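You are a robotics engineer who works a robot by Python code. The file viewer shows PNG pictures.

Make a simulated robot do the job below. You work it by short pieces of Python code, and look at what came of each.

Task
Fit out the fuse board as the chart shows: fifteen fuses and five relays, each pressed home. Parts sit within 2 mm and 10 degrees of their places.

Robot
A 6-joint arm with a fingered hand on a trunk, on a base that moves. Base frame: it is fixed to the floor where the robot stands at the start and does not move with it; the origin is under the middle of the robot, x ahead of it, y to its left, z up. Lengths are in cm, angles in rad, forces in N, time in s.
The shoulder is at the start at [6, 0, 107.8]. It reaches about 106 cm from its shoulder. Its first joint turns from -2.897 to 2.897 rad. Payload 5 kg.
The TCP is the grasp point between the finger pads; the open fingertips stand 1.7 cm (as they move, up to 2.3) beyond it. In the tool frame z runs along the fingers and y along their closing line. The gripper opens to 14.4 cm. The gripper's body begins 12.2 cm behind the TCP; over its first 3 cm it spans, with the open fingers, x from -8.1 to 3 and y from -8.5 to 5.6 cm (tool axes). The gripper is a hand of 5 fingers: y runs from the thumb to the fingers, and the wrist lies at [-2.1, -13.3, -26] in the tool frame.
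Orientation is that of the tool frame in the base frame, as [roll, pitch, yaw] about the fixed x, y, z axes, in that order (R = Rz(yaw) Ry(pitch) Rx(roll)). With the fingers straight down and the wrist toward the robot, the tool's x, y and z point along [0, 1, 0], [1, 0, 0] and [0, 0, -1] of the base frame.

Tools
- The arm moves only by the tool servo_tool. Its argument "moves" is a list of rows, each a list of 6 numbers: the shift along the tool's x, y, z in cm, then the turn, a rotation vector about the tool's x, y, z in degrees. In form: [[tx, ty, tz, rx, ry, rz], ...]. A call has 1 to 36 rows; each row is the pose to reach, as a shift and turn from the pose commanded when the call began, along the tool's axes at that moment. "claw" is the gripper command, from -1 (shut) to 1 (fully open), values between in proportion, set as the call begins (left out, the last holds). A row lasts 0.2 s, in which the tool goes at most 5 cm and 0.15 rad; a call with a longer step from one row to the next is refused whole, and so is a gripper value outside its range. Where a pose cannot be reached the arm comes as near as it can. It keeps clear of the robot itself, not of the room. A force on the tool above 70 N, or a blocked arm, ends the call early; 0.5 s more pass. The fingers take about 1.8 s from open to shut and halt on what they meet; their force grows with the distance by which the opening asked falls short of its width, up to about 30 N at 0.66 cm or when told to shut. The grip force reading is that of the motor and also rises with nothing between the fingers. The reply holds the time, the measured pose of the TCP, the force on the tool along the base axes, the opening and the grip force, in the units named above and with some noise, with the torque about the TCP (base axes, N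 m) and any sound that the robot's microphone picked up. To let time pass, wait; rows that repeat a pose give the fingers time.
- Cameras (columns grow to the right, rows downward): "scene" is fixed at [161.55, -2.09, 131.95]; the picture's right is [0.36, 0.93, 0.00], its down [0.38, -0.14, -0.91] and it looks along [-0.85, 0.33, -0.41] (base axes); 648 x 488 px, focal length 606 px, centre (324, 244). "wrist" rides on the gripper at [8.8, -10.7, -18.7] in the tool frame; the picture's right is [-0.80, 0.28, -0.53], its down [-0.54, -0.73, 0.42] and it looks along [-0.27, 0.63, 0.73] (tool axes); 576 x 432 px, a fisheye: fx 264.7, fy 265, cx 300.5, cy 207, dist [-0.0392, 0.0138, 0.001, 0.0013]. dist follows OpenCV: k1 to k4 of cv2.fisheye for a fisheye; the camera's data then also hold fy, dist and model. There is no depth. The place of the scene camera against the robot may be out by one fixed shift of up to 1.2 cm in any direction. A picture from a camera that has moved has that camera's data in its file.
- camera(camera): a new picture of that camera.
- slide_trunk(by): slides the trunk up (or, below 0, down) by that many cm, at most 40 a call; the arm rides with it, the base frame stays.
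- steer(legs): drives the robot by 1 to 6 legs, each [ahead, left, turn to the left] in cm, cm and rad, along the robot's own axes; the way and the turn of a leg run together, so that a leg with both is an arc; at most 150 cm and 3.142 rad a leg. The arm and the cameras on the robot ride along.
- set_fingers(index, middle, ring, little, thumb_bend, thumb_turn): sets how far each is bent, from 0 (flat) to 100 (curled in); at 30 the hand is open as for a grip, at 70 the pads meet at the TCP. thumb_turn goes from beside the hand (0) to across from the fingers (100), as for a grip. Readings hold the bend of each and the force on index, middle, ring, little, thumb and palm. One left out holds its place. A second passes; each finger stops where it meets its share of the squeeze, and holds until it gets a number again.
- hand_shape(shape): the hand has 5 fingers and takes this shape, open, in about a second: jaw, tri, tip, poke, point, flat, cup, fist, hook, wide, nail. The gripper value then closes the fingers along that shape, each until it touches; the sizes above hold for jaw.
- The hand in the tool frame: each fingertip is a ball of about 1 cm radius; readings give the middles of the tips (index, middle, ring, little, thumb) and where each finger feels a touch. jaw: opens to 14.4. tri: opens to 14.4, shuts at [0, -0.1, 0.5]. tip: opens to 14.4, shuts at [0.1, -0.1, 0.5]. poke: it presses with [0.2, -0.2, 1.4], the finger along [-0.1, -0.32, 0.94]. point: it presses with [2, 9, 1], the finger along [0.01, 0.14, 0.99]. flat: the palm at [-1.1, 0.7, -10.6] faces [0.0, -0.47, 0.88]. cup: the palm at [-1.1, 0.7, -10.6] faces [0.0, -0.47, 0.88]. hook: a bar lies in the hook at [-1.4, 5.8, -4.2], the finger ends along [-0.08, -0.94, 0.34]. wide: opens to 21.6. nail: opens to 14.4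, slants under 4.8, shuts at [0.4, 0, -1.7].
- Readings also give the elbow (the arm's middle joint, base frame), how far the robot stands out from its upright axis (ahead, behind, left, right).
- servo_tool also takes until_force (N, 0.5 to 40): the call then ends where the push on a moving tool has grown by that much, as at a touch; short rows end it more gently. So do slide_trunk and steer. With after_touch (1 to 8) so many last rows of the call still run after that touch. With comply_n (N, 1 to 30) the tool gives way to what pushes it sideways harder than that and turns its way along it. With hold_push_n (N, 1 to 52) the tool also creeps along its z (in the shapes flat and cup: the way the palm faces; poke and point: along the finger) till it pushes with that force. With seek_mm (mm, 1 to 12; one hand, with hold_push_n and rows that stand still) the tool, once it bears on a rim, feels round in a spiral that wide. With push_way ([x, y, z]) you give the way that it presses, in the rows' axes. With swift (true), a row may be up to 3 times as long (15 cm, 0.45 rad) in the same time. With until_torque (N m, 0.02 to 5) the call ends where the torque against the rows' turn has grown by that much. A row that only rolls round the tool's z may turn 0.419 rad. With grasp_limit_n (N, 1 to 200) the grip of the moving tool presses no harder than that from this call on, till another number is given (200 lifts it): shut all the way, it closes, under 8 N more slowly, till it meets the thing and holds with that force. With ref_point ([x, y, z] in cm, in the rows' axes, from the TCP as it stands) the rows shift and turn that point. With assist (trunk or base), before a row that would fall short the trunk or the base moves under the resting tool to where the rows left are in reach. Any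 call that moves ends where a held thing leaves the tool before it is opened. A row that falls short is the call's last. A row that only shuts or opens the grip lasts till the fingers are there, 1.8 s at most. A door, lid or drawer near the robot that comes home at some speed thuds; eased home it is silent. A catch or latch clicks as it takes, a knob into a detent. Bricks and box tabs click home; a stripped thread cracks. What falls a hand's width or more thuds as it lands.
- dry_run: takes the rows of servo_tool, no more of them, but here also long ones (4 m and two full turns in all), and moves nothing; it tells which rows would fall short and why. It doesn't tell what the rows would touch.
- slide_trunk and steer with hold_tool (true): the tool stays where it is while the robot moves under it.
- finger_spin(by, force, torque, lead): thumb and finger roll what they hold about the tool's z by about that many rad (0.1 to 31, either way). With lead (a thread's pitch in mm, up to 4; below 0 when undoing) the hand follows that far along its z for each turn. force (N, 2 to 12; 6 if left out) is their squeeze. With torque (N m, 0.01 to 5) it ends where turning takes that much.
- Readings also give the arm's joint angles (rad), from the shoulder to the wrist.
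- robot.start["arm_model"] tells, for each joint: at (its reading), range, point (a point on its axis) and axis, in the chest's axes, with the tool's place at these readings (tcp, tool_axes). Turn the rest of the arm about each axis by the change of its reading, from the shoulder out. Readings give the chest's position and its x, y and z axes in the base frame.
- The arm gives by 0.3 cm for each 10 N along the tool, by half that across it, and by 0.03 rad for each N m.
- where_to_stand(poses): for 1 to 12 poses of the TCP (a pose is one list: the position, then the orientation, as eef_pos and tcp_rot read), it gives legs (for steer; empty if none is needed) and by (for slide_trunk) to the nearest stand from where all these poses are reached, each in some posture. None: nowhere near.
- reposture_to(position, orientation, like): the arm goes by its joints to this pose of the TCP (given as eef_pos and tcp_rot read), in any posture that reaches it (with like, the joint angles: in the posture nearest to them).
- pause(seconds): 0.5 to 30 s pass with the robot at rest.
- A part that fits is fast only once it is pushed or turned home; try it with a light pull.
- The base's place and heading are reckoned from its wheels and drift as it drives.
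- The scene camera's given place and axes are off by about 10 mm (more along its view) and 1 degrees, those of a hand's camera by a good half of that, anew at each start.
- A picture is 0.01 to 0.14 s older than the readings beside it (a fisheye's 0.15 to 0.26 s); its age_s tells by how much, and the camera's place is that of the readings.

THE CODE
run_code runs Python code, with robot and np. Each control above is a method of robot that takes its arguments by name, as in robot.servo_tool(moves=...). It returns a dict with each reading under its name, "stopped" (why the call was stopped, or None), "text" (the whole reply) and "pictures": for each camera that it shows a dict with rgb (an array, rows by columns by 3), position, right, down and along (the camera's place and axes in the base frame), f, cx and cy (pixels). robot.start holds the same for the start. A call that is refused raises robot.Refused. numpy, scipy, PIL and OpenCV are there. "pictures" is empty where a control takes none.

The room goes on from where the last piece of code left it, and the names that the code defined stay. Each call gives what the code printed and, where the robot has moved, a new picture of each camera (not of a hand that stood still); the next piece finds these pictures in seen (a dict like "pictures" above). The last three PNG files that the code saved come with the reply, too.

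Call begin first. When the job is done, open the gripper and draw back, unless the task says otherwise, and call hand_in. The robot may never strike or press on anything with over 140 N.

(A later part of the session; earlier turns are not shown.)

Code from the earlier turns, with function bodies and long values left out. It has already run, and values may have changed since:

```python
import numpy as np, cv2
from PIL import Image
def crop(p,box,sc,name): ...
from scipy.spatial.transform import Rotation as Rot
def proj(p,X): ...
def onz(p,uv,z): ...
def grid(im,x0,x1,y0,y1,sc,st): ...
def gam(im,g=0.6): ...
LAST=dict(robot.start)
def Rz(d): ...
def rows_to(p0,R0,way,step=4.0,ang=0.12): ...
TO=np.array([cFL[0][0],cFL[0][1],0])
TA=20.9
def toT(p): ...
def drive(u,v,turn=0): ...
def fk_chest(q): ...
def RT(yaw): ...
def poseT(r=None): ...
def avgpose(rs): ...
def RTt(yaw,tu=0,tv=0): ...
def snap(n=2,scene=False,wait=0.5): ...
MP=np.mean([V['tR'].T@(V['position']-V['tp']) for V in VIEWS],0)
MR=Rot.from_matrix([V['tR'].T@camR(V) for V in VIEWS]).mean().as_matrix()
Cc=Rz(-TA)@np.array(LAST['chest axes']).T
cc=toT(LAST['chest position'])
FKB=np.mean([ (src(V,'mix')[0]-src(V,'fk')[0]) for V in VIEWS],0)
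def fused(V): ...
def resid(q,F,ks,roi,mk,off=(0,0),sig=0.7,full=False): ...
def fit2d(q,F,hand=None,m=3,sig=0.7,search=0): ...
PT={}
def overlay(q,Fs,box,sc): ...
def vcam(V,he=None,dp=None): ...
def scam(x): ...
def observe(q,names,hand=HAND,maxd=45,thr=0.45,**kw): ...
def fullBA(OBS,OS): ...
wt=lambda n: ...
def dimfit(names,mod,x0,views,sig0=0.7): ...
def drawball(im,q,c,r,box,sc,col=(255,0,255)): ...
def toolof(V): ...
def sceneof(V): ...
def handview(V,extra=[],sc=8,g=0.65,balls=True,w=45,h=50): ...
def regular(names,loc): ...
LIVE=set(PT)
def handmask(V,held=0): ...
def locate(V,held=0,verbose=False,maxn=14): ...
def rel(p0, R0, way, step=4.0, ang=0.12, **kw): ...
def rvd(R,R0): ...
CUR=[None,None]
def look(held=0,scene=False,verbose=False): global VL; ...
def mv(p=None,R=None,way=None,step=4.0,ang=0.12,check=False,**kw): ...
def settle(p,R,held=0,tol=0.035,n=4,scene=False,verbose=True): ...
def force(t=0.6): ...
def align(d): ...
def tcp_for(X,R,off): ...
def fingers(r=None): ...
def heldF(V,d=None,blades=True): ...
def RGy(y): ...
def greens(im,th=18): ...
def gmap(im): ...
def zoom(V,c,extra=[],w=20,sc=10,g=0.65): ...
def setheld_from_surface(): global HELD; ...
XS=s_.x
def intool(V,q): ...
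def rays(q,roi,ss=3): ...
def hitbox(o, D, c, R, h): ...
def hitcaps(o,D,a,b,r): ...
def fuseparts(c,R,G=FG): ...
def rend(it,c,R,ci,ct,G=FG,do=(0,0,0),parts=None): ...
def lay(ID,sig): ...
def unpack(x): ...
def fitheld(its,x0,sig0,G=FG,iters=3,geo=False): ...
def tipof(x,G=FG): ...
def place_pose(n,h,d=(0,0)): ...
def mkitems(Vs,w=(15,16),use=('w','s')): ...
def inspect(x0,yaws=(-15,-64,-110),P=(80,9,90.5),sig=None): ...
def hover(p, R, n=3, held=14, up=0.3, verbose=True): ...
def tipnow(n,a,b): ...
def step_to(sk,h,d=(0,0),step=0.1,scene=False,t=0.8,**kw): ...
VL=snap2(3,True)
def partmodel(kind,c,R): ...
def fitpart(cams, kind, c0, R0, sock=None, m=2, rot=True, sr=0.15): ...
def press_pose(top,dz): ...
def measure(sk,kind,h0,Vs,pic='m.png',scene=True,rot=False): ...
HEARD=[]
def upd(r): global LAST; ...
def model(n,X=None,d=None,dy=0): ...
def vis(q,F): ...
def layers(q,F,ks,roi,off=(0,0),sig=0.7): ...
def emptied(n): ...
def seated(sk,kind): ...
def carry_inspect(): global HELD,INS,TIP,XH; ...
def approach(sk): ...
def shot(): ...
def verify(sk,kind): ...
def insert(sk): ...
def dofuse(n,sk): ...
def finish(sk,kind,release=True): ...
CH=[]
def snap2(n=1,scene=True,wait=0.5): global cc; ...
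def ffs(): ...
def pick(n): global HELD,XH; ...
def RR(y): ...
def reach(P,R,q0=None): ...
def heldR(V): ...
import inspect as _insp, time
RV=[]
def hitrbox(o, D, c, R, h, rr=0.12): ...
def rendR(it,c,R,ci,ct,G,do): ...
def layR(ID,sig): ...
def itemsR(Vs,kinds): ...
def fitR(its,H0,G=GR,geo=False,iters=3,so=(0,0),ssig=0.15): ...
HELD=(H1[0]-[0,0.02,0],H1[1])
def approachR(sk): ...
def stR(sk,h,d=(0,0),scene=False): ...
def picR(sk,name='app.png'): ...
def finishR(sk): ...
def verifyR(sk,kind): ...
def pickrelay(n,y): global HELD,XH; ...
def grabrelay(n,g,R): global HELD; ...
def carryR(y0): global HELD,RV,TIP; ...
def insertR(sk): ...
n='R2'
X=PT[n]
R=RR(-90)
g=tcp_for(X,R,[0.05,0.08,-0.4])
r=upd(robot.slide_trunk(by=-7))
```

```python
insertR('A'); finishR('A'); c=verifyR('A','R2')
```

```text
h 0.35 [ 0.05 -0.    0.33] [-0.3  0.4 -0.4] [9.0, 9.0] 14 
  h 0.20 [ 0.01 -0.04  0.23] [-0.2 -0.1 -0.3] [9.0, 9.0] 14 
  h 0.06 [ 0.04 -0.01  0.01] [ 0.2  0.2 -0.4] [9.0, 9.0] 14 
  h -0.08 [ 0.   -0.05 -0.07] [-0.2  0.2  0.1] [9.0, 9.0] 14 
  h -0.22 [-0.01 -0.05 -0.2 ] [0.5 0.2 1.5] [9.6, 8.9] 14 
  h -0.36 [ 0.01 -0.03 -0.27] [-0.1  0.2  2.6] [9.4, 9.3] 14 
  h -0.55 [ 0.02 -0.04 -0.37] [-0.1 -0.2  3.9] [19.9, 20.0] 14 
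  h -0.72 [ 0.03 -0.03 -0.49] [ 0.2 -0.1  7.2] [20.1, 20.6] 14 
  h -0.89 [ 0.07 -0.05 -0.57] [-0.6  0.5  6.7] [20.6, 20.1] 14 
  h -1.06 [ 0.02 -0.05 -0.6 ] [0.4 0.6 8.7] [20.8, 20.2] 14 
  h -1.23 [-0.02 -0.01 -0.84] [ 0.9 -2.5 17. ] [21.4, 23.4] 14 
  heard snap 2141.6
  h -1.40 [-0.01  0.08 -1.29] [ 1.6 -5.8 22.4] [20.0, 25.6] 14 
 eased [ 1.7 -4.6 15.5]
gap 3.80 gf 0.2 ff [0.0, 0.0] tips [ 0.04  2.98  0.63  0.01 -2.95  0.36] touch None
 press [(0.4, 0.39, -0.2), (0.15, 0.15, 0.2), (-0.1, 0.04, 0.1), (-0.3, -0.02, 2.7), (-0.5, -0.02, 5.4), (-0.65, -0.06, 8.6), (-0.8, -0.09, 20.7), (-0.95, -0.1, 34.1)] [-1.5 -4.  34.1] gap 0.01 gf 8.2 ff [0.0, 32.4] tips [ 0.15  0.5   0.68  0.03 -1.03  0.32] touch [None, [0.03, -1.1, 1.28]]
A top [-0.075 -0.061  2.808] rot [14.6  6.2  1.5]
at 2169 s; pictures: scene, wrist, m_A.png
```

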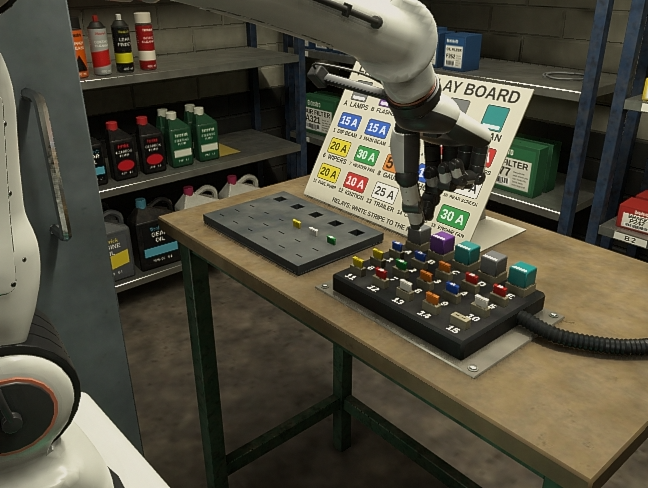

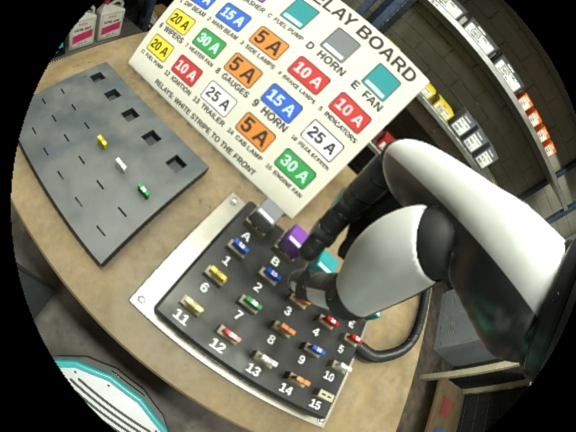

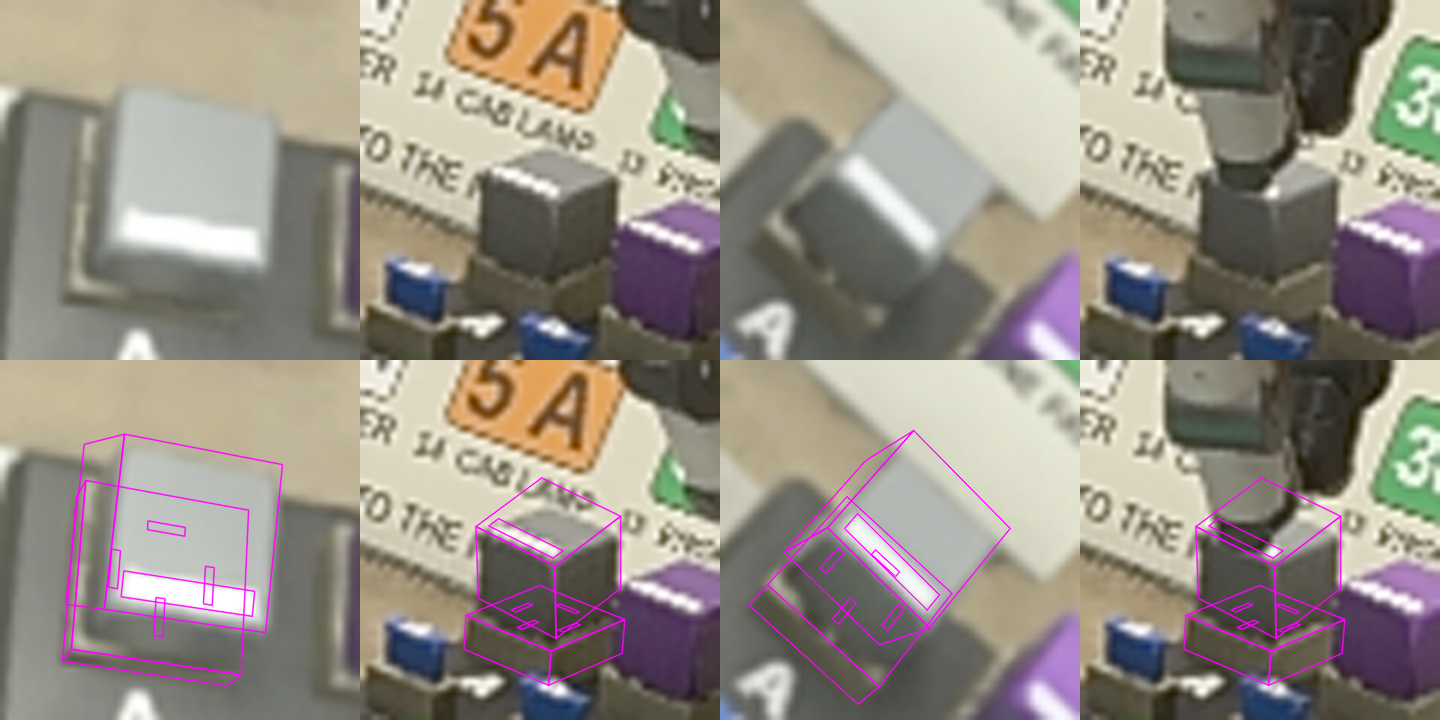

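```python
print(HEARD); print(LAST['stands out'],LAST['robot x, y, heading'],toT(LAST['elbow']),LAST['joint angles'])
print(TA,TO,XS,FKB,MP,MR); print(robot.start['arm_model'])
```

```text
[(604.3, 'snap'), (689.1, 'snap'), (769.0, 'snap'), (850.3, 'snap'), (931.0, 'snap'), (1012.8, 'snap'), (1108.6, 'snap'), (1182.2, 'snap'), (1266.4, 'snap'), (1349.7, 'snap'), (1475.1, 'snap'), (1556.1, 'snap'), (1644.6, 'snap'), (1739.0, 'snap'), (1834.0, 'snap'), (1935.2, 'snap'), (2033.8, 'snap'), (2141.6, 'snap')]
[69.1, 31.9, 31.9, 31.9] [110.21, -17.58, 1.938] [ 52.196 -34.335 133.26 ] [0.161, -0.007, 0.0, 1.887, 0.164, 0.747, -0.752]
20.9 [46.4    5.016  0.   ] [-1.126  1.523 -0.275 -0.015 -0.012 -0.011] [-0.11  -0.026 -0.038] [  8.732 -10.646 -18.558] [[-0.796 -0.542 -0.267]
 [ 0.284 -0.726  0.627]
 [-0.534  0.423  0.732]]
{'at': [0.26093, -0.62762, 0.0, 2.41135, 0.00489, 0.86411, -0.60877], 'range': [[-2.86234, 2.86234], [-1.46608, 2.05949], [0.0, 0.0], [0.03491, 2.56563], [-2.86234, 2.86234], [-2.86234, 2.86234], [-3.00197, 3.00197]], 'point': [[6.01, -0.03, -17.14], [6.01, -0.04, 0.02], [-0.01, 1.56, 8.61], [-11.0, 4.49, 30.96], [2.2, 0.96, 32.01], [28.54, -6.07, 26.11], [32.76, -6.07, 20.52]], 'axis': [[-0.0001, 0.0004, -1.0], [0.2579, 0.9662, 0.0004], [0.0, 0.0, 0.0], [0.2579, 0.9662, 0.0004], [0.9444, -0.252, -0.2114], [0.6965, 0.7103, -0.1013], [0.6017, 0.0002, -0.7987]], 'slides': [False, False, False, False, False, False, False], 'tcp': [41.87, -3.93, 0.09], 'tool_axes': [[0.0001, 1.0, 0.0003], [1.0, -0.0001, -0.0001], [-0.0001, 0.0003, -1.0]]}
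at 2169 s; pictures: none, as the robot has not moved
```

```python
def wshot(n=3):
    V=snap(n,False); CUR[0],CUR[1]=poseT(); return V
def showV(V,name,sc=2):
    im=V['rgb']; Image.fromarray(np.hstack([gam(im,0.6),gmap(im)]) if sc==1 else cv2.resize(gam(im,0.6),None,fx=sc,fy=sc,interpolation=cv2.INTER_CUBIC)).save(name)
r=mv(way=[([80,5,101],RT(0)),([100,-16,100],RT(10))],check=True); print(r['stopped'],LAST['joint angles'])
way=[([100,-16,70],RT(15)),([100,-16,48],RT(20))]
print(robot.dry_run(moves=rows_to(CUR[0],CUR[1],way,4,0.12))['text'])
q=None
for P,Rq in way: q,e=reach(P,Rq,q); print(q,e,(Cc@fk_chest(q)[2].T).T[3:]+cc)
```

```text
None [1.4, 0.258, 0.0, 1.515, 0.141, 1.691, -2.208]
every row is in reach
fingertips at the last pose, as now bent (base frame): [[144.6, 26.7, 47.6], [146.9, 26.0, 54.9], [149.0, 27.2, 56.1], [150.3, 28.1, 57.0], [146.8, 24.3, 47.8]]
[ 1.4   0.64  0.    1.76  0.49  1.15 -2.51] 0.0 [[ 75.389 -33.669 123.578]
 [ 86.968 -31.641 116.535]
 [105.517 -28.387  95.959]
 [104.455 -24.326  90.351]]
[ 1.39  1.14  0.    1.53  0.66  0.98 -2.76] 0.0 [[ 84.695 -31.696 108.751]
 [ 93.988 -29.976  98.828]
 [106.438 -27.669  73.974]
 [105.008 -23.721  68.368]]
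at 2173 s; pictures: scene, wrist
```

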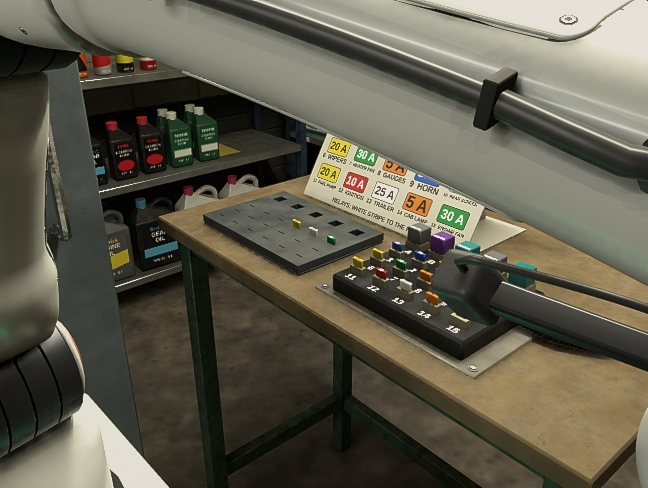

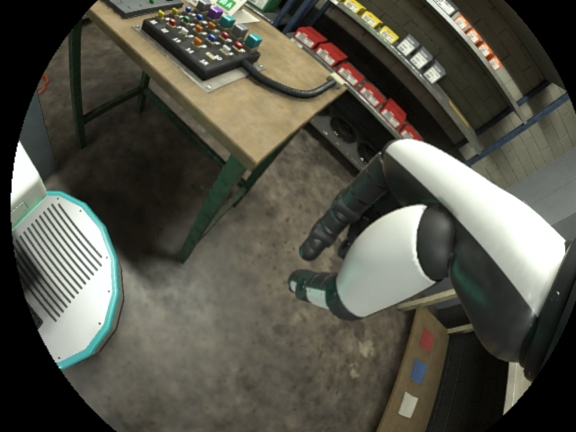

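```python
SV=[]
for P,y in(([100,-16,70],15),([100,-16,48],22)):
    r=mv(P,RT(y),check=True); print(r['stopped']); SV.append(wshot())
Image.fromarray(np.vstack([np.hstack([gam(V['rgb'],0.6),gmap(V['rgb'])]) for V in SV])).save('s1.png')
showV(SV[-1],'s2.png')
```

```text
None
None
at 2180 s; pictures: scene, wrist, s1.png, s2.png
```

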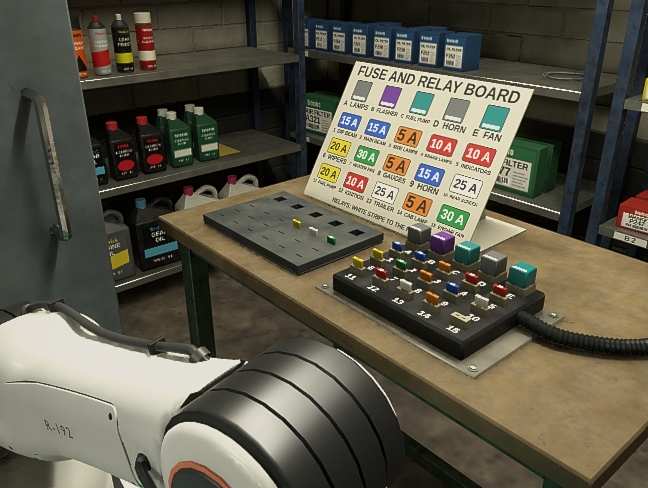

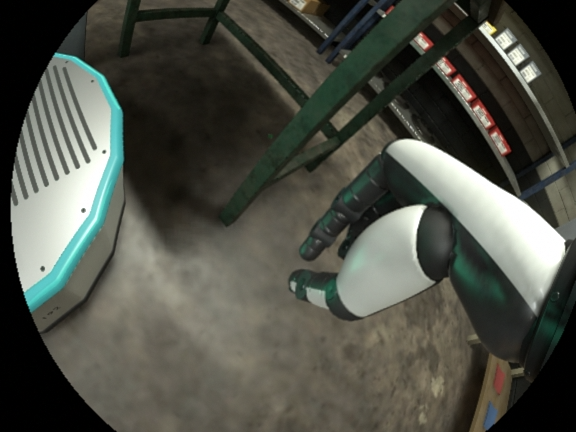

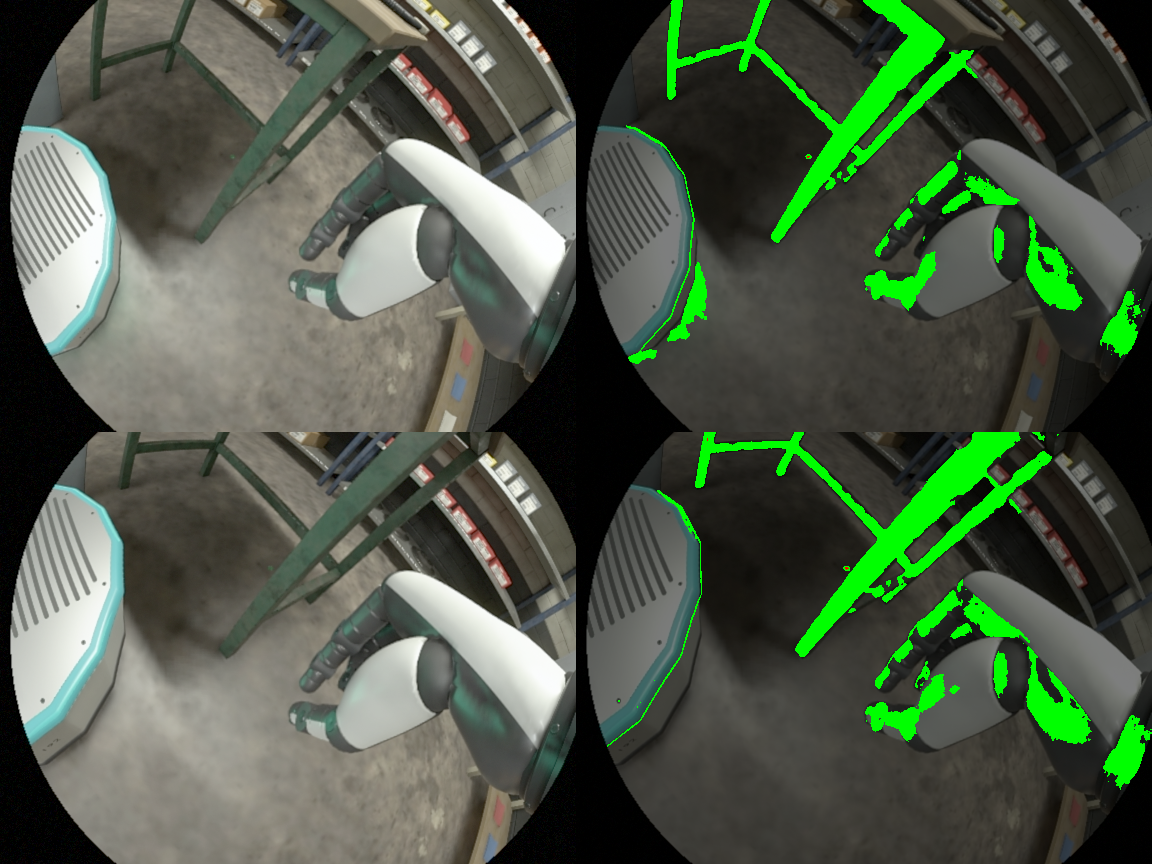

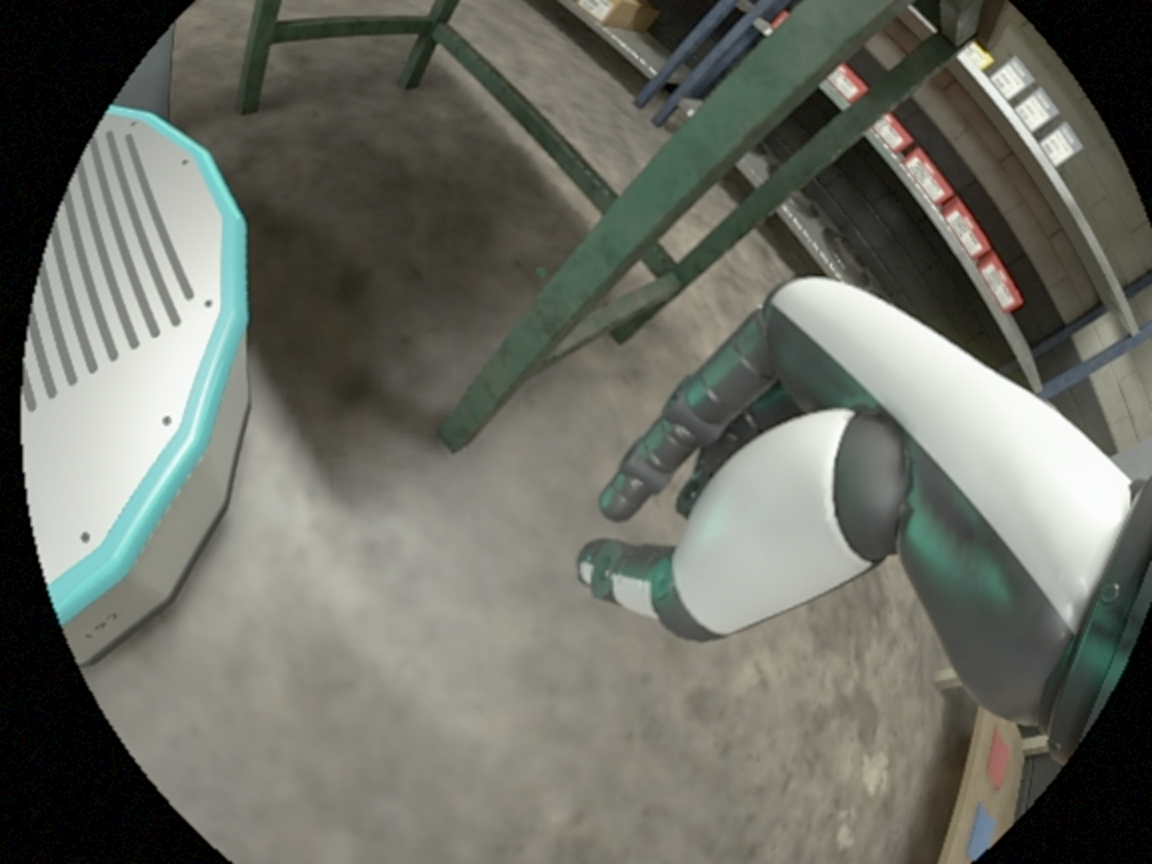

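```python
def gspot(V,uv,w=7):
    x,y=int(uv[0]),int(uv[1]); f=V['rgb'][y-w:y+w+1,x-w:x+w+1].astype(float); s=np.clip(f[...,1]-np.maximum(f[...,0],f[...,2])-3,0,None); Y,X=np.mgrid[y-w:y+w+1,x-w:x+w+1]
    return np.array([(s*X).sum(),(s*Y).sum()])/s.sum()
us=[gspot(SV[0],(232,157),5),gspot(SV[1],(270,136),5)]; print(us)
for V,u in zip(SV,us): print(onz(V,u,0.2),V['position'])
for nm,uv in dict(FR=(227,224),BR=(311,170),FL=(124,56),BL=(205,43)).items(): print(nm,onz(SV[1],uv,0))
Image.fromarray(np.hstack([cv2.resize(gam(V['rgb'][int(u[1])-25:int(u[1])+25,int(u[0])-25:int(u[0])+25],0.5),None,fx=10,fy=10,interpolation=cv2.INTER_CUBIC) for V,u in zip(SV,us)])).save('s1.png')
```

```text
[array([232.061, 156.259]), array([270.532, 136.167])]
[68.472 43.936  0.2  ] [ 94.286 -28.614  89.133]
[68.482 43.883  0.2  ] [ 96.    -29.172  66.36 ]
FR [87.124  6.576  0.   ]
BR [88.143 49.671  0.   ]
FL [4.939 9.848 0.   ]
BL [ 5.533 52.302  0.   ]
at 2180 s; pictures: s1.png
```

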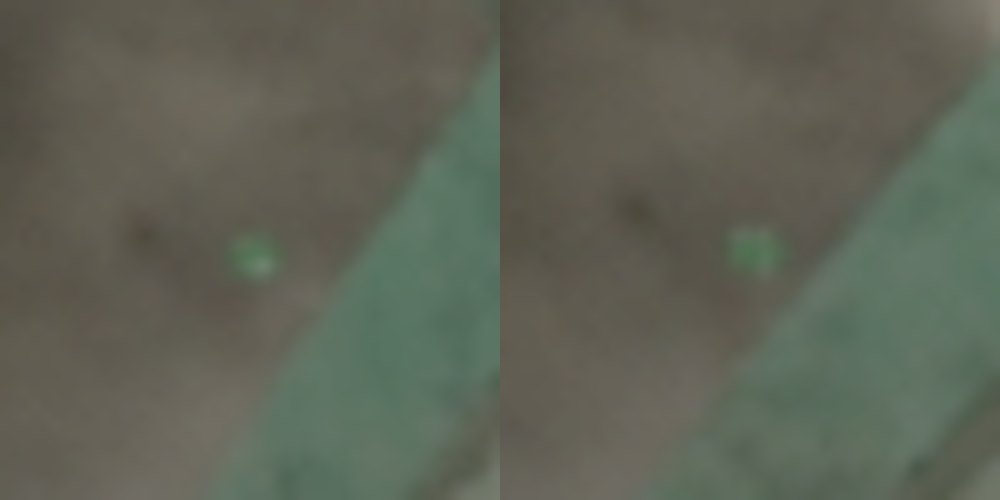

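```python
FL0=np.array([68.5,43.9,0.2])
Rq=Rz(35)@RTt(0,35,0); r=mv([104,-14,56],Rq,check=True); print(r['stopped'],LAST['joint angles']); SV.append(wshot()); print(SV[-1]['position'],SV[-1]['along'])
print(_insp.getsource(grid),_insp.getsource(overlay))
showV(SV[-1],'s2.png'); showV(SV[0],'s1.png')
```

```text
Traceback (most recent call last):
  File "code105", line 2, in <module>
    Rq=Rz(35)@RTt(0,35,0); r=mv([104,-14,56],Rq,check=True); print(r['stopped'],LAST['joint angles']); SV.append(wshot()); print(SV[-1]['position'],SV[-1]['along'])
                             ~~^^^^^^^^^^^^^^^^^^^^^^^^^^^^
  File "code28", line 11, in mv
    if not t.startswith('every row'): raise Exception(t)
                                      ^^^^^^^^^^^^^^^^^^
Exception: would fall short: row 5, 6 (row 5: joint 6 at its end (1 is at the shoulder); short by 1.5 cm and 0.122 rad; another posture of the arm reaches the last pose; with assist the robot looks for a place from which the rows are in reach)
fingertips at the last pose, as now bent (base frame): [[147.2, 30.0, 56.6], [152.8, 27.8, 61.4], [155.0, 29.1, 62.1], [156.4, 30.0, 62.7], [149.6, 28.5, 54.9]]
at 2180 s; pictures: scene, wrist
```

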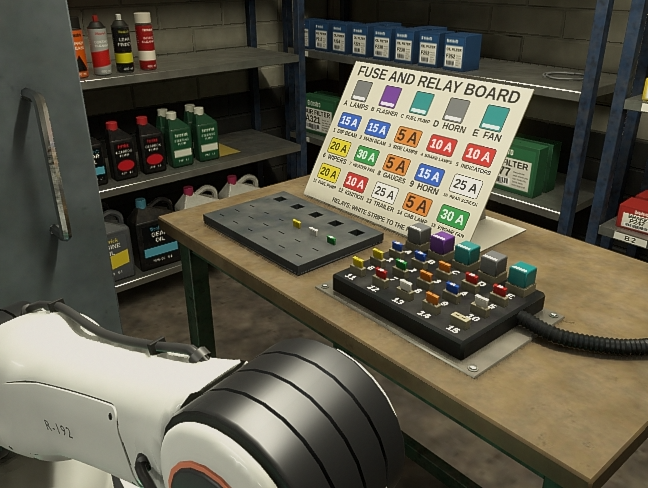

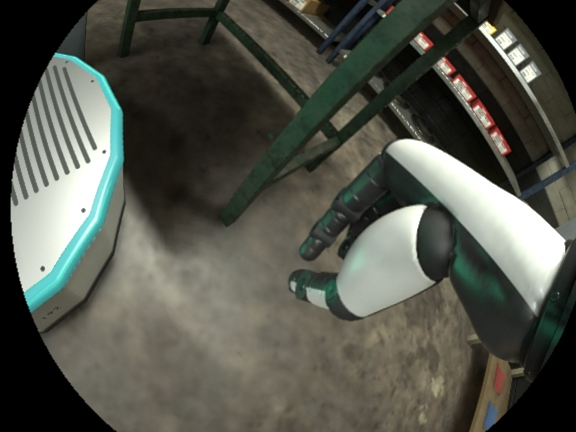

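```python
Rq=Rz(0)@RTt(0,42,0); r=mv([104,-12,60],Rq,check=True); print(r['stopped'],LAST['joint angles']); SV.append(wshot()); print(SV[-1]['position'],SV[-1]['along'])
BOX=dict(top=[0,90,2.5,55,83,86],apF=[3,87,6,9,77,83],FR=[84,88,6,10,0,83],BR=[84,88,49,53,0,83],FL=[2,6,8,12,0,83],BL=[2,6,51,55,0,83],rB=[4,86,50,53,18,21],rR=[85,87,8,51,18,21],rL=[3,5,10,53,18,21])
def drawbox(V,sc=2,keys=None,g=0.55):
    im=cv2.resize(gam(V['rgb'],g),None,fx=sc,fy=sc,interpolation=cv2.INTER_CUBIC)
    for k,b in BOX.items():
        if keys and k not in keys: continue
        C=np.array([[b[i],b[2+j],b[4+l]] for i in(0,1) for j in(0,1) for l in(0,1)],float)
        for a in range(8):
            for m in(1,2,4):
                if not a&m:
                    P=np.linspace(C[a],C[a|m],30); P=P[(P-V['position'])@V['along']>5]
                    if len(P)>1: cv2.polylines(im,[((proj(V,P)+0.5)*sc).astype(np.int32)],False,(255,0,255),1)
    return im
Image.fromarray(drawbox(SV[-1])).save('s2.png'); Image.fromarray(drawbox(SV[0])).save('s1.png'); Image.fromarray(drawbox(SV[1])).save('s3.png')
```

```text
Traceback (most recent call last):
  File "code106", line 1, in <module>
    Rq=Rz(0)@RTt(0,42,0); r=mv([104,-12,60],Rq,check=True); print(r['stopped'],LAST['joint angles']); SV.append(wshot()); print(SV[-1]['position'],SV[-1]['along'])
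                            ~~^^^^^^^^^^^^^^^^^^^^^^^^^^^^
  File "code28", line 11, in mv
    if not t.startswith('every row'): raise Exception(t)
                                      ^^^^^^^^^^^^^^^^^^
Exception: would fall short: row 4, 5, 6, 7 (row 4: joint 6 at its end (1 is at the shoulder); short by 0.9 cm and 0.07 rad; another posture of the arm reaches the last pose; with assist the robot looks for a place from which the rows are in reach)
fingertips at the last pose, as now bent (base frame): [[147.2, 32.5, 60.8], [150.7, 26.9, 64.8], [153.3, 26.6, 65.4], [155.0, 26.5, 65.9], [148.2, 30.1, 58.8]]
at 2180 s; pictures: scene, wrist
```

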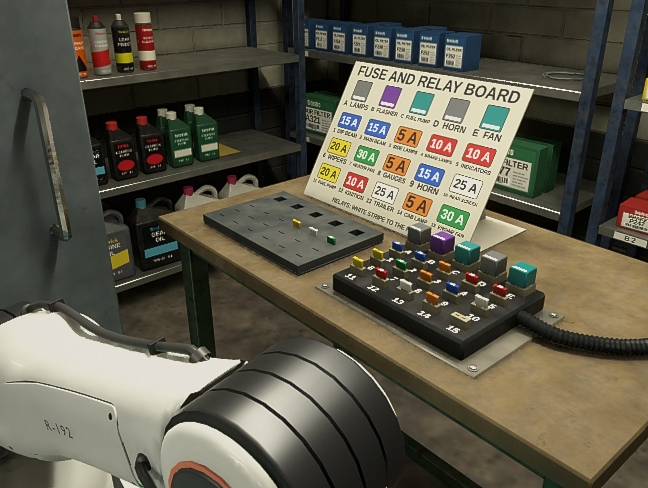

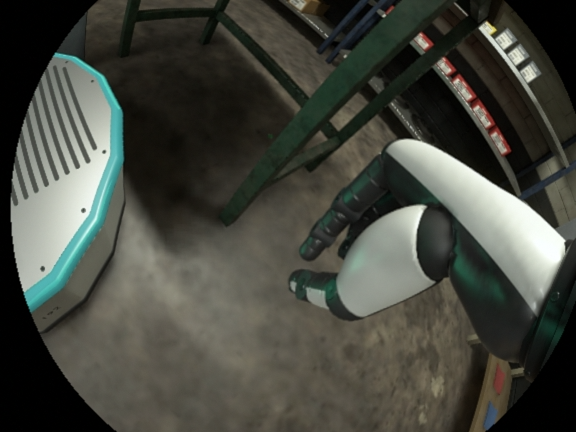

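```python
BOX=dict(top=[0,90,2.5,55,83,86],apF=[3,87,6,9,77,83],FR=[84,88,6,10,0,83],BR=[84,88,49,53,0,83],FL=[2,6,8,12,0,83],BL=[2,6,51,55,0,83],rB=[4,86,50,53,18,21],rR=[85,87,8,51,18,21],rL=[3,5,10,53,18,21])
def drawbox(V,sc=2,keys=None,g=0.55):
    im=cv2.resize(gam(V['rgb'],g),None,fx=sc,fy=sc,interpolation=cv2.INTER_CUBIC)
    for k,b in BOX.items():
        if keys and k not in keys: continue
        C=np.array([[b[i],b[2+j],b[4+l]] for i in(0,1) for j in(0,1) for l in(0,1)],float)
        for a in range(8):
            for m in(1,2,4):
                if not a&m:
                    P=np.linspace(C[a],C[a|m],30); P=P[(P-V['position'])@V['along']>5]
                    if len(P)>1: cv2.polylines(im,[((proj(V,P)+0.5)*sc).astype(np.int32)],False,(255,0,255),1)
    return im
q=scam(XS); q['rgb']=seen['scene']['rgb']; q0=scam(XS); q0['rgb']=VL['scene'] if 'scene' in VL else RV[0]['scene']
Image.fromarray(drawbox(q0)).save('s2.png'); Image.fromarray(drawbox(SV[0],3)[:800,150:1450]).save('s1.png'); Image.fromarray(drawbox(SV[1],3)[:800,300:1600]).save('s3.png')
```

```text
at 2180 s; pictures: s2.png, s1.png, s3.png
```

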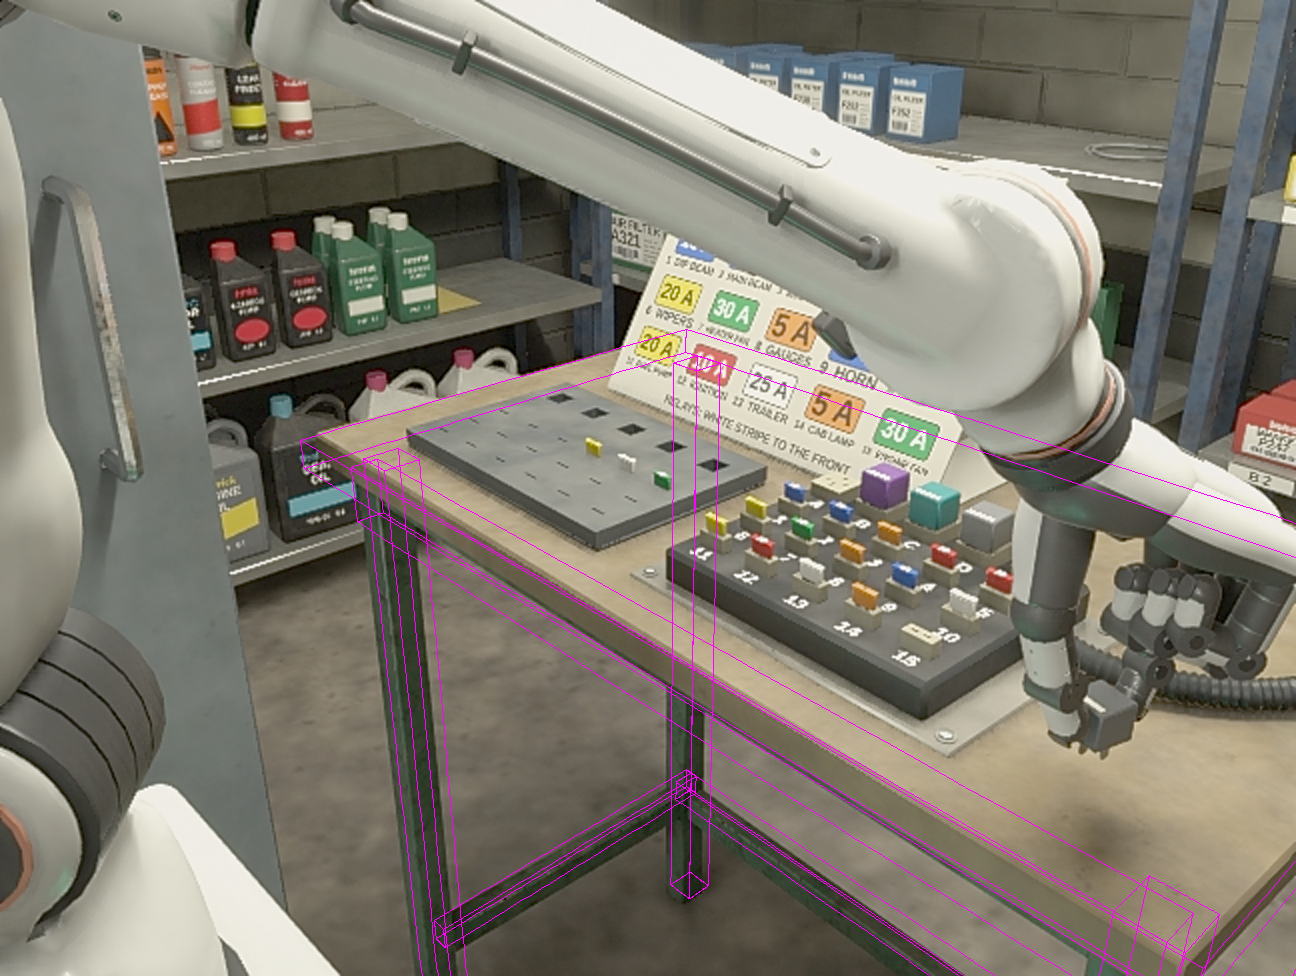

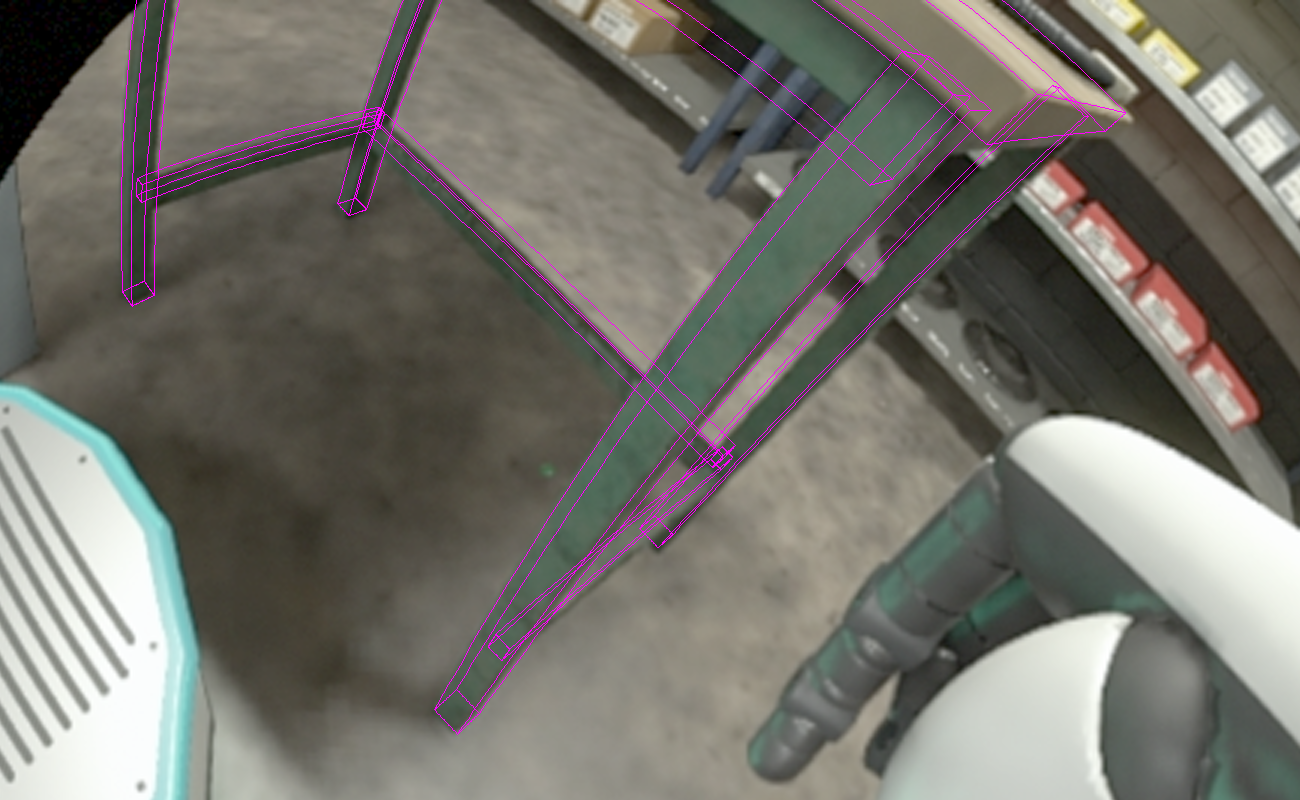

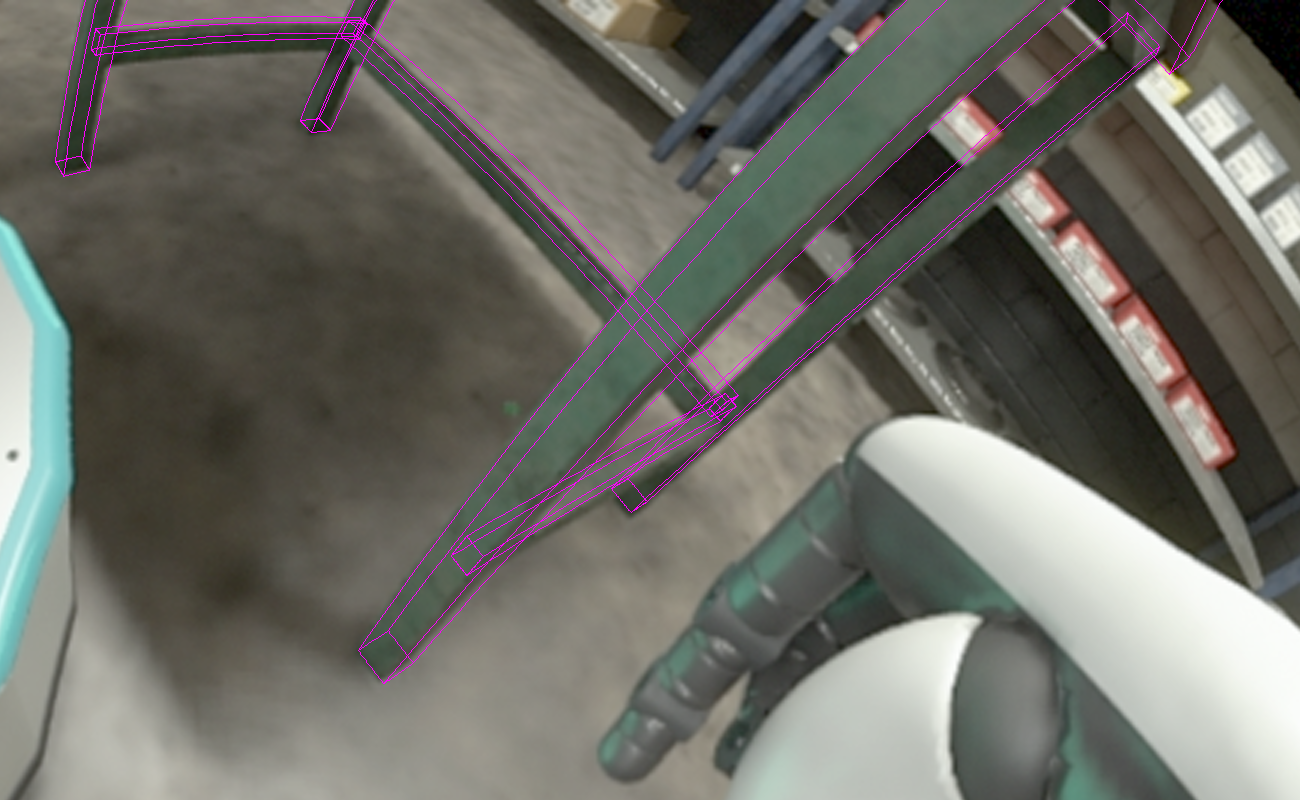

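```python
BOX=dict(top=[0,90,3,55,83,86],apF=[3,87,6,9,77.5,83],apR=[84,88,6,53,77.5,83],FR=[84,88,6,10,0,83],BR=[84,88,49,53,0,83],FL=[2,6,8,12,0,83],BL=[2,6,51,55,0,83],rB=[4,86,49.5,53,15,20.5],rR=[84.5,87.5,8,51,15,20.5],rL=[3,5,10,53,15,20.5],door=[0,13,-112,-8,0,200],board=[44,71,7,29,86,93.3],chart=[10,54,33,50,86,113])
HP=[([0,0,-1],1.8),([0.5,3.5,-4],1.8),([1,6,-9],2.5),([-2,5,-6],2.5),([-5.5,4,-7],2.6),([-5,4,-11],3),([-2,2,-12],4.5),([0,-4,-4],2),([0,-5,-10],3.3),([-2,-3,-16],5.5),([8.8,-10.7,-18.7],3.5),([4,-11,-22],3.5),([-2,-7,-19],5)]
def spheres(q,C=None):
    C=cc if C is None else C; Cn=Rz(-TA)@np.array(LAST['chest axes']).T; p,R,pts=fk_chest(q); pts=pts@Cn.T+C; p=Cn@p+C; R=Cn@R; S=[]
    for a,b,r,nm in((1,3,8.5,'upper'),(3,4,8.5,'elbow'),(4,5,7.5,'fore'),(5,6,7,'wrist')):
        for t in np.linspace(0,1,8): S.append((pts[a]*(1-t)+pts[b]*t,r,nm))
    S+=[(p+R@np.array(h,float),r,'hand%d'%i) for i,(h,r) in enumerate(HP)]
    return S
def clear(q,C=None,skip=()):
    best=(99,'','')
    for c_,r,nm in spheres(q,C):
        for k,b in BOX.items():
            if k in skip: continue
            lo,hi=np.array(b[::2]),np.array(b[1::2]); d=np.linalg.norm(np.maximum(0,np.maximum(lo-c_,c_-hi)))-r
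            if d<best[0]: best=(round(float(d),1),nm,k)
    return best
def pathcheck(way,C=None,q=None,start=None,n=5,verbose=True,skip=()):
    C=cc if C is None else np.array(C,float); pa,Ra=start or CUR; out=[]
    for p1,R1 in way:
        p1=np.array(p1,float); rv=Rot.from_matrix(Ra.T@R1).as_rotvec(); seg=[]
        for t in np.linspace(0,1,n+1)[1:]:
            q,e=reach(pa+(p1-pa)*t-(C-cc),Ra@Rot.from_rotvec(rv*t).as_matrix(),q); seg.append((clear(q,C,skip),e))
        out.append((min(s[0] for s in seg),max(s[1] for s in seg)))
        if verbose: print(p1.round(1),q,out[-1])
        pa,Ra=p1,R1
    return q,out
Clow=cc-[0,0,38]
q,_=pathcheck([([100,-25,70],RT(-45))])
q,_=pathcheck([([92,-22,46],RT(-50)),([72,-4,46],RT(-25)),([62,2,42],RT(-12)),([63,12,22],RT(-10)),([65,22,10],RT(-10)),([66,32,6],RT(-10))],Clow,q,start=(np.array([100,-25,32.]),RT(-45)))
for B in([57,-38],[60,-36],[64,-36],[60,-32]):
    for y in(-60,-30,0,30,60):
        C=np.r_[B,Clow[2]]; o=[]
        for z in(1,8):
            qq,e=reach(np.array([68.5,43.9,z])-(C-cc),RT(y),q); o.append((qq[3],e,clear(qq,C)))
        print(B,y,o)
```

```text
[100. -25.  70.] [ 1.53  0.36  0.    2.24  1.38  0.48 -2.25] ((18.2, 'hand2', 'FR'), np.float64(0.0))
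[ 92. -22.  46.] [ 1.4  -0.17  0.    2.43  0.69  0.49 -1.32] ((22.4, 'hand2', 'FR'), np.float64(0.0))
[72. -4. 46.] [ 0.68 -0.33  0.    2.57  0.39  0.36 -0.75] ((7.3, 'hand2', 'FR'), np.float64(0.25))
[62.  2. 42.] [ 0.36 -0.19  0.    2.57  0.55  0.18 -0.75] ((7.4, 'hand5', 'FR'), np.float64(0.38))
[63. 12. 22.] [ 0.33  0.6   0.    2.24  2.66  0.4  -3.  ] ((5.6, 'elbow', 'top'), np.float64(0.87))
[65. 22. 10.] [ 0.3   1.04  0.    1.78  2.7   0.37 -3.  ] ((3.9, 'elbow', 'apF'), np.float64(0.99))
[66. 32.  6.] [ 0.25  1.28  0.    1.36  2.8   0.17 -2.95] ((4.2, 'elbow', 'apF'), np.float64(0.62))
[57, -38] -60 [(np.float64(0.66), np.float64(0.0), (-0.4, 'hand10', 'rB')), (np.float64(0.91), np.float64(0.0), (-1.0, 'hand2', 'rB'))]
[57, -38] -30 [(np.float64(0.96), np.float64(0.0), (1.1, 'hand6', 'rB')), (np.float64(1.14), np.float64(0.0), (-2.5, 'hand2', 'rB'))]
[57, -38] 0 [(np.float64(0.93), np.float64(0.0), (-0.4, 'hand6', 'rB')), (np.float64(1.12), np.float64(0.0), (-2.5, 'hand2', 'rB'))]
[57, -38] 30 [(np.float64(0.54), np.float64(0.0), (-1.4, 'hand6', 'rB')), (np.float64(0.84), np.float64(0.0), (-3.0, 'hand5', 'rB'))]
[57, -38] 60 [(np.float64(0.21), np.float64(3.0), (0.2, 'hand5', 'rB')), (np.float64(0.21), np.float64(1.44), (-2.6, 'hand4', 'rB'))]
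[60, -36] -60 [(np.float64(0.84), np.float64(0.0), (-0.1, 'hand10', 'rB')), (np.float64(1.04), np.float64(0.0), (-1.0, 'hand2', 'rB'))]
[60, -36] -30 [(np.float64(1.09), np.float64(0.0), (0.7, 'hand6', 'rB')), (np.float64(1.26), np.float64(0.0), (-2.3, 'hand2', 'rB'))]
[60, -36] 0 [(np.float64(1.08), np.float64(0.0), (-0.8, 'hand6', 'rB')), (np.float64(1.25), np.float64(0.0), (-2.5, 'hand2', 'rB'))]
[60, -36] 30 [(np.float64(0.82), np.float64(0.0), (-0.9, 'hand6', 'rB')), (np.float64(1.03), np.float64(0.0), (-3.0, 'hand5', 'rB'))]
[60, -36] 60 [(np.float64(0.21), np.float64(1.44), (-0.4, 'hand5', 'rB')), (np.float64(0.35), np.float64(0.0), (-3.0, 'hand5', 'rB'))]
[64, -36] -60 [(np.float64(0.82), np.float64(0.0), (-0.1, 'hand10', 'rB')), (np.float64(1.03), np.float64(0.0), (-0.6, 'hand2', 'rB'))]
[64, -36] -30 [(np.float64(1.09), np.float64(0.0), (0.5, 'hand6', 'rB')), (np.float64(1.26), np.float64(0.0), (-2.5, 'hand2', 'rB'))]
[64, -36] 0 [(np.float64(1.11), np.float64(0.0), (-0.8, 'hand6', 'rB')), (np.float64(1.28), np.float64(0.0), (-2.5, 'hand2', 'rB'))]
[64, -36] 30 [(np.float64(0.88), np.float64(0.0), (-1.3, 'hand6', 'rB')), (np.float64(1.08), np.float64(0.0), (-3.0, 'hand5', 'rB'))]
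[64, -36] 60 [(np.float64(0.21), np.float64(0.86), (-0.5, 'hand6', 'rB')), (np.float64(0.56), np.float64(0.0), (-3.0, 'hand5', 'rB'))]
[60, -32] -60 [(np.float64(1.09), np.float64(0.0), (-0.2, 'hand10', 'rB')), (np.float64(1.26), np.float64(0.0), (-0.4, 'hand2', 'rB'))]
[60, -32] -30 [(np.float64(1.28), np.float64(0.0), (0.3, 'hand6', 'rB')), (np.float64(1.44), np.float64(0.0), (-2.4, 'hand2', 'rB'))]
[60, -32] 0 [(np.float64(1.28), np.float64(0.0), (0.2, 'hand6', 'rB')), (np.float64(1.43), np.float64(0.0), (-2.5, 'hand2', 'rB'))]
[60, -32] 30 [(np.float64(1.07), np.float64(0.0), (-0.9, 'hand6', 'rB')), (np.float64(1.24), np.float64(0.0), (-3.0, 'hand5', 'rB'))]
[60, -32] 60 [(np.float64(0.54), np.float64(0.0), (-1.3, 'hand6', 'rB')), (np.float64(0.84), np.float64(0.0), (-3.0, 'hand5', 'rB'))]
at 2180 s; pictures: none, as the robot has not moved
```

```python
B0=dict(cc=cc.copy(),xyh=list(LAST['robot x, y, heading']),TO=TO.copy(),TA=TA,XS=XS.copy(),Cc=Cc.copy())
def sync(n=4):
    global cc
    rs=[upd(robot.pause(seconds=0.5)) for i in range(n)]; cc=np.mean([toT(r['chest position']) for r in rs],0); CH.clear(); CH.append(cc.copy()); CUR[0],CUR[1]=avgpose(rs)
    print('chest',cc.round(2),'tool',CUR[0].round(2),LAST['joint angles'])
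r=mv([100,-25,70],RT(-45),check=True); print(r['stopped'])
drive(60,-59); r=upd(robot.slide_trunk(by=-38)); print(r['stopped'],r['trunk travel left (down, up)']); sync()
way=[([98,-30,44],RT(-55)),([74,-8,40],RT(-48)),([68,2,22],RT(-42)),([68,12,8],RT(-40))]
q,_=pathcheck(way); print(robot.dry_run(moves=rows_to(CUR[0],CUR[1],way,4,0.12))['text'])
```

```text
None
base [ 59.9 -59.4  90.4] stop None [31.9, 31.9, 31.9, 57.1]
None [-0.5, 58.5]
chest [ 60.07 -59.27  59.79] tool [108.66 -40.17  32.35] [1.52, 0.36, 0.0, 2.243, 1.395, 0.482, -2.25]
[ 98. -30.  44.] [ 1.12 -0.14  0.    2.47  0.44  0.23 -0.66] ((31.5, 'hand10', 'FR'), np.float64(0.0))
[74. -8. 40.] [ 0.16  0.05  0.    2.39 -1.31  0.49  1.6 ] ((8.5, 'hand2', 'FR'), np.float64(0.0))
[68.  2. 22.] [ 0.02  0.68  0.    2.09 -2.02  0.5   2.4 ] ((7.4, 'hand5', 'FR'), np.float64(0.0))
[68. 12.  8.] [ 0.02  1.16  0.    1.58 -1.99  0.47  2.35] ((6.5, 'hand5', 'FR'), np.float64(0.0))
every row is in reach
fingertips at the last pose, as now bent (base frame): [[106.1, 42.1, 7.4], [106.7, 39.7, 14.7], [108.7, 38.5, 15.9], [110.1, 37.7, 16.8], [105.1, 39.0, 7.6]]
at 2191 s; pictures: scene, wrist
```

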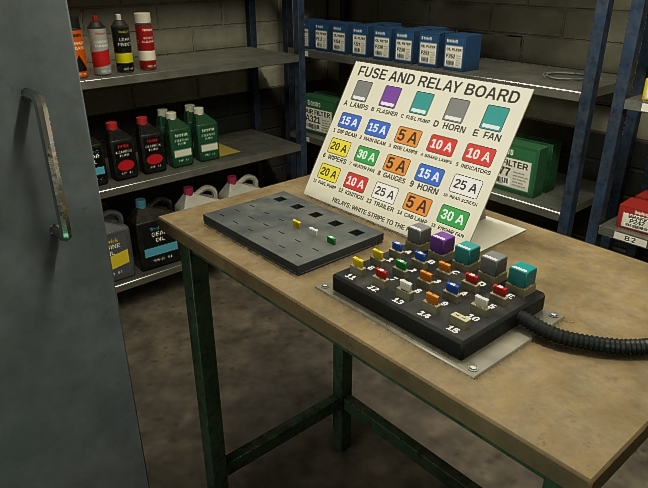

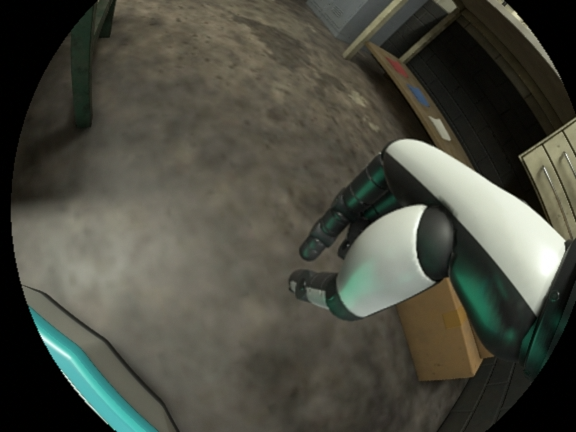

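```python
way=[([98,-30,44],RT(-55)),([72,-10,40],RT(-48)),([65,2,22],RT(-42)),([65,12,8],RT(-40))]
r=mv(way=way,check=True); print(r['stopped'],LAST['joint angles'],clear(LAST['joint angles']))
V=wshot(); SV.append(V); u=proj(V,FL0)[0]; print(u, V['position'])
def crop(V,u,w=25,sc=10,g=0.5): return cv2.resize(gam(V['rgb'][int(u[1])-w:int(u[1])+w,int(u[0])-w:int(u[0])+w],g),None,fx=sc,fy=sc,interpolation=cv2.INTER_CUBIC)
Image.fromarray(crop(V,u)).save('s1.png'); Image.fromarray(drawbox(V)).save('s2.png')
```

```text
Traceback (most recent call last):
  File "code110", line 2, in <module>
    r=mv(way=way,check=True); print(r['stopped'],LAST['joint angles'],clear(LAST['joint angles']))
  File "code28", line 11, in mv
    if not t.startswith('every row'): raise Exception(t)
                                      ^^^^^^^^^^^^^^^^^^
Exception: would fall short: row 9 (row 9: joint 3 at its end (1 is at the shoulder); short by 1.3 cm and 0.0 rad; another posture of the arm reaches the last pose; with assist the robot looks for a place from which the rows are in reach)
fingertips at the last pose, as now bent (base frame): [[103.3, 41.0, 7.4], [103.9, 38.6, 14.6], [105.9, 37.4, 15.8], [107.3, 36.7, 16.7], [102.3, 37.9, 7.5]]
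at 2191 s; pictures: scene, wrist
```

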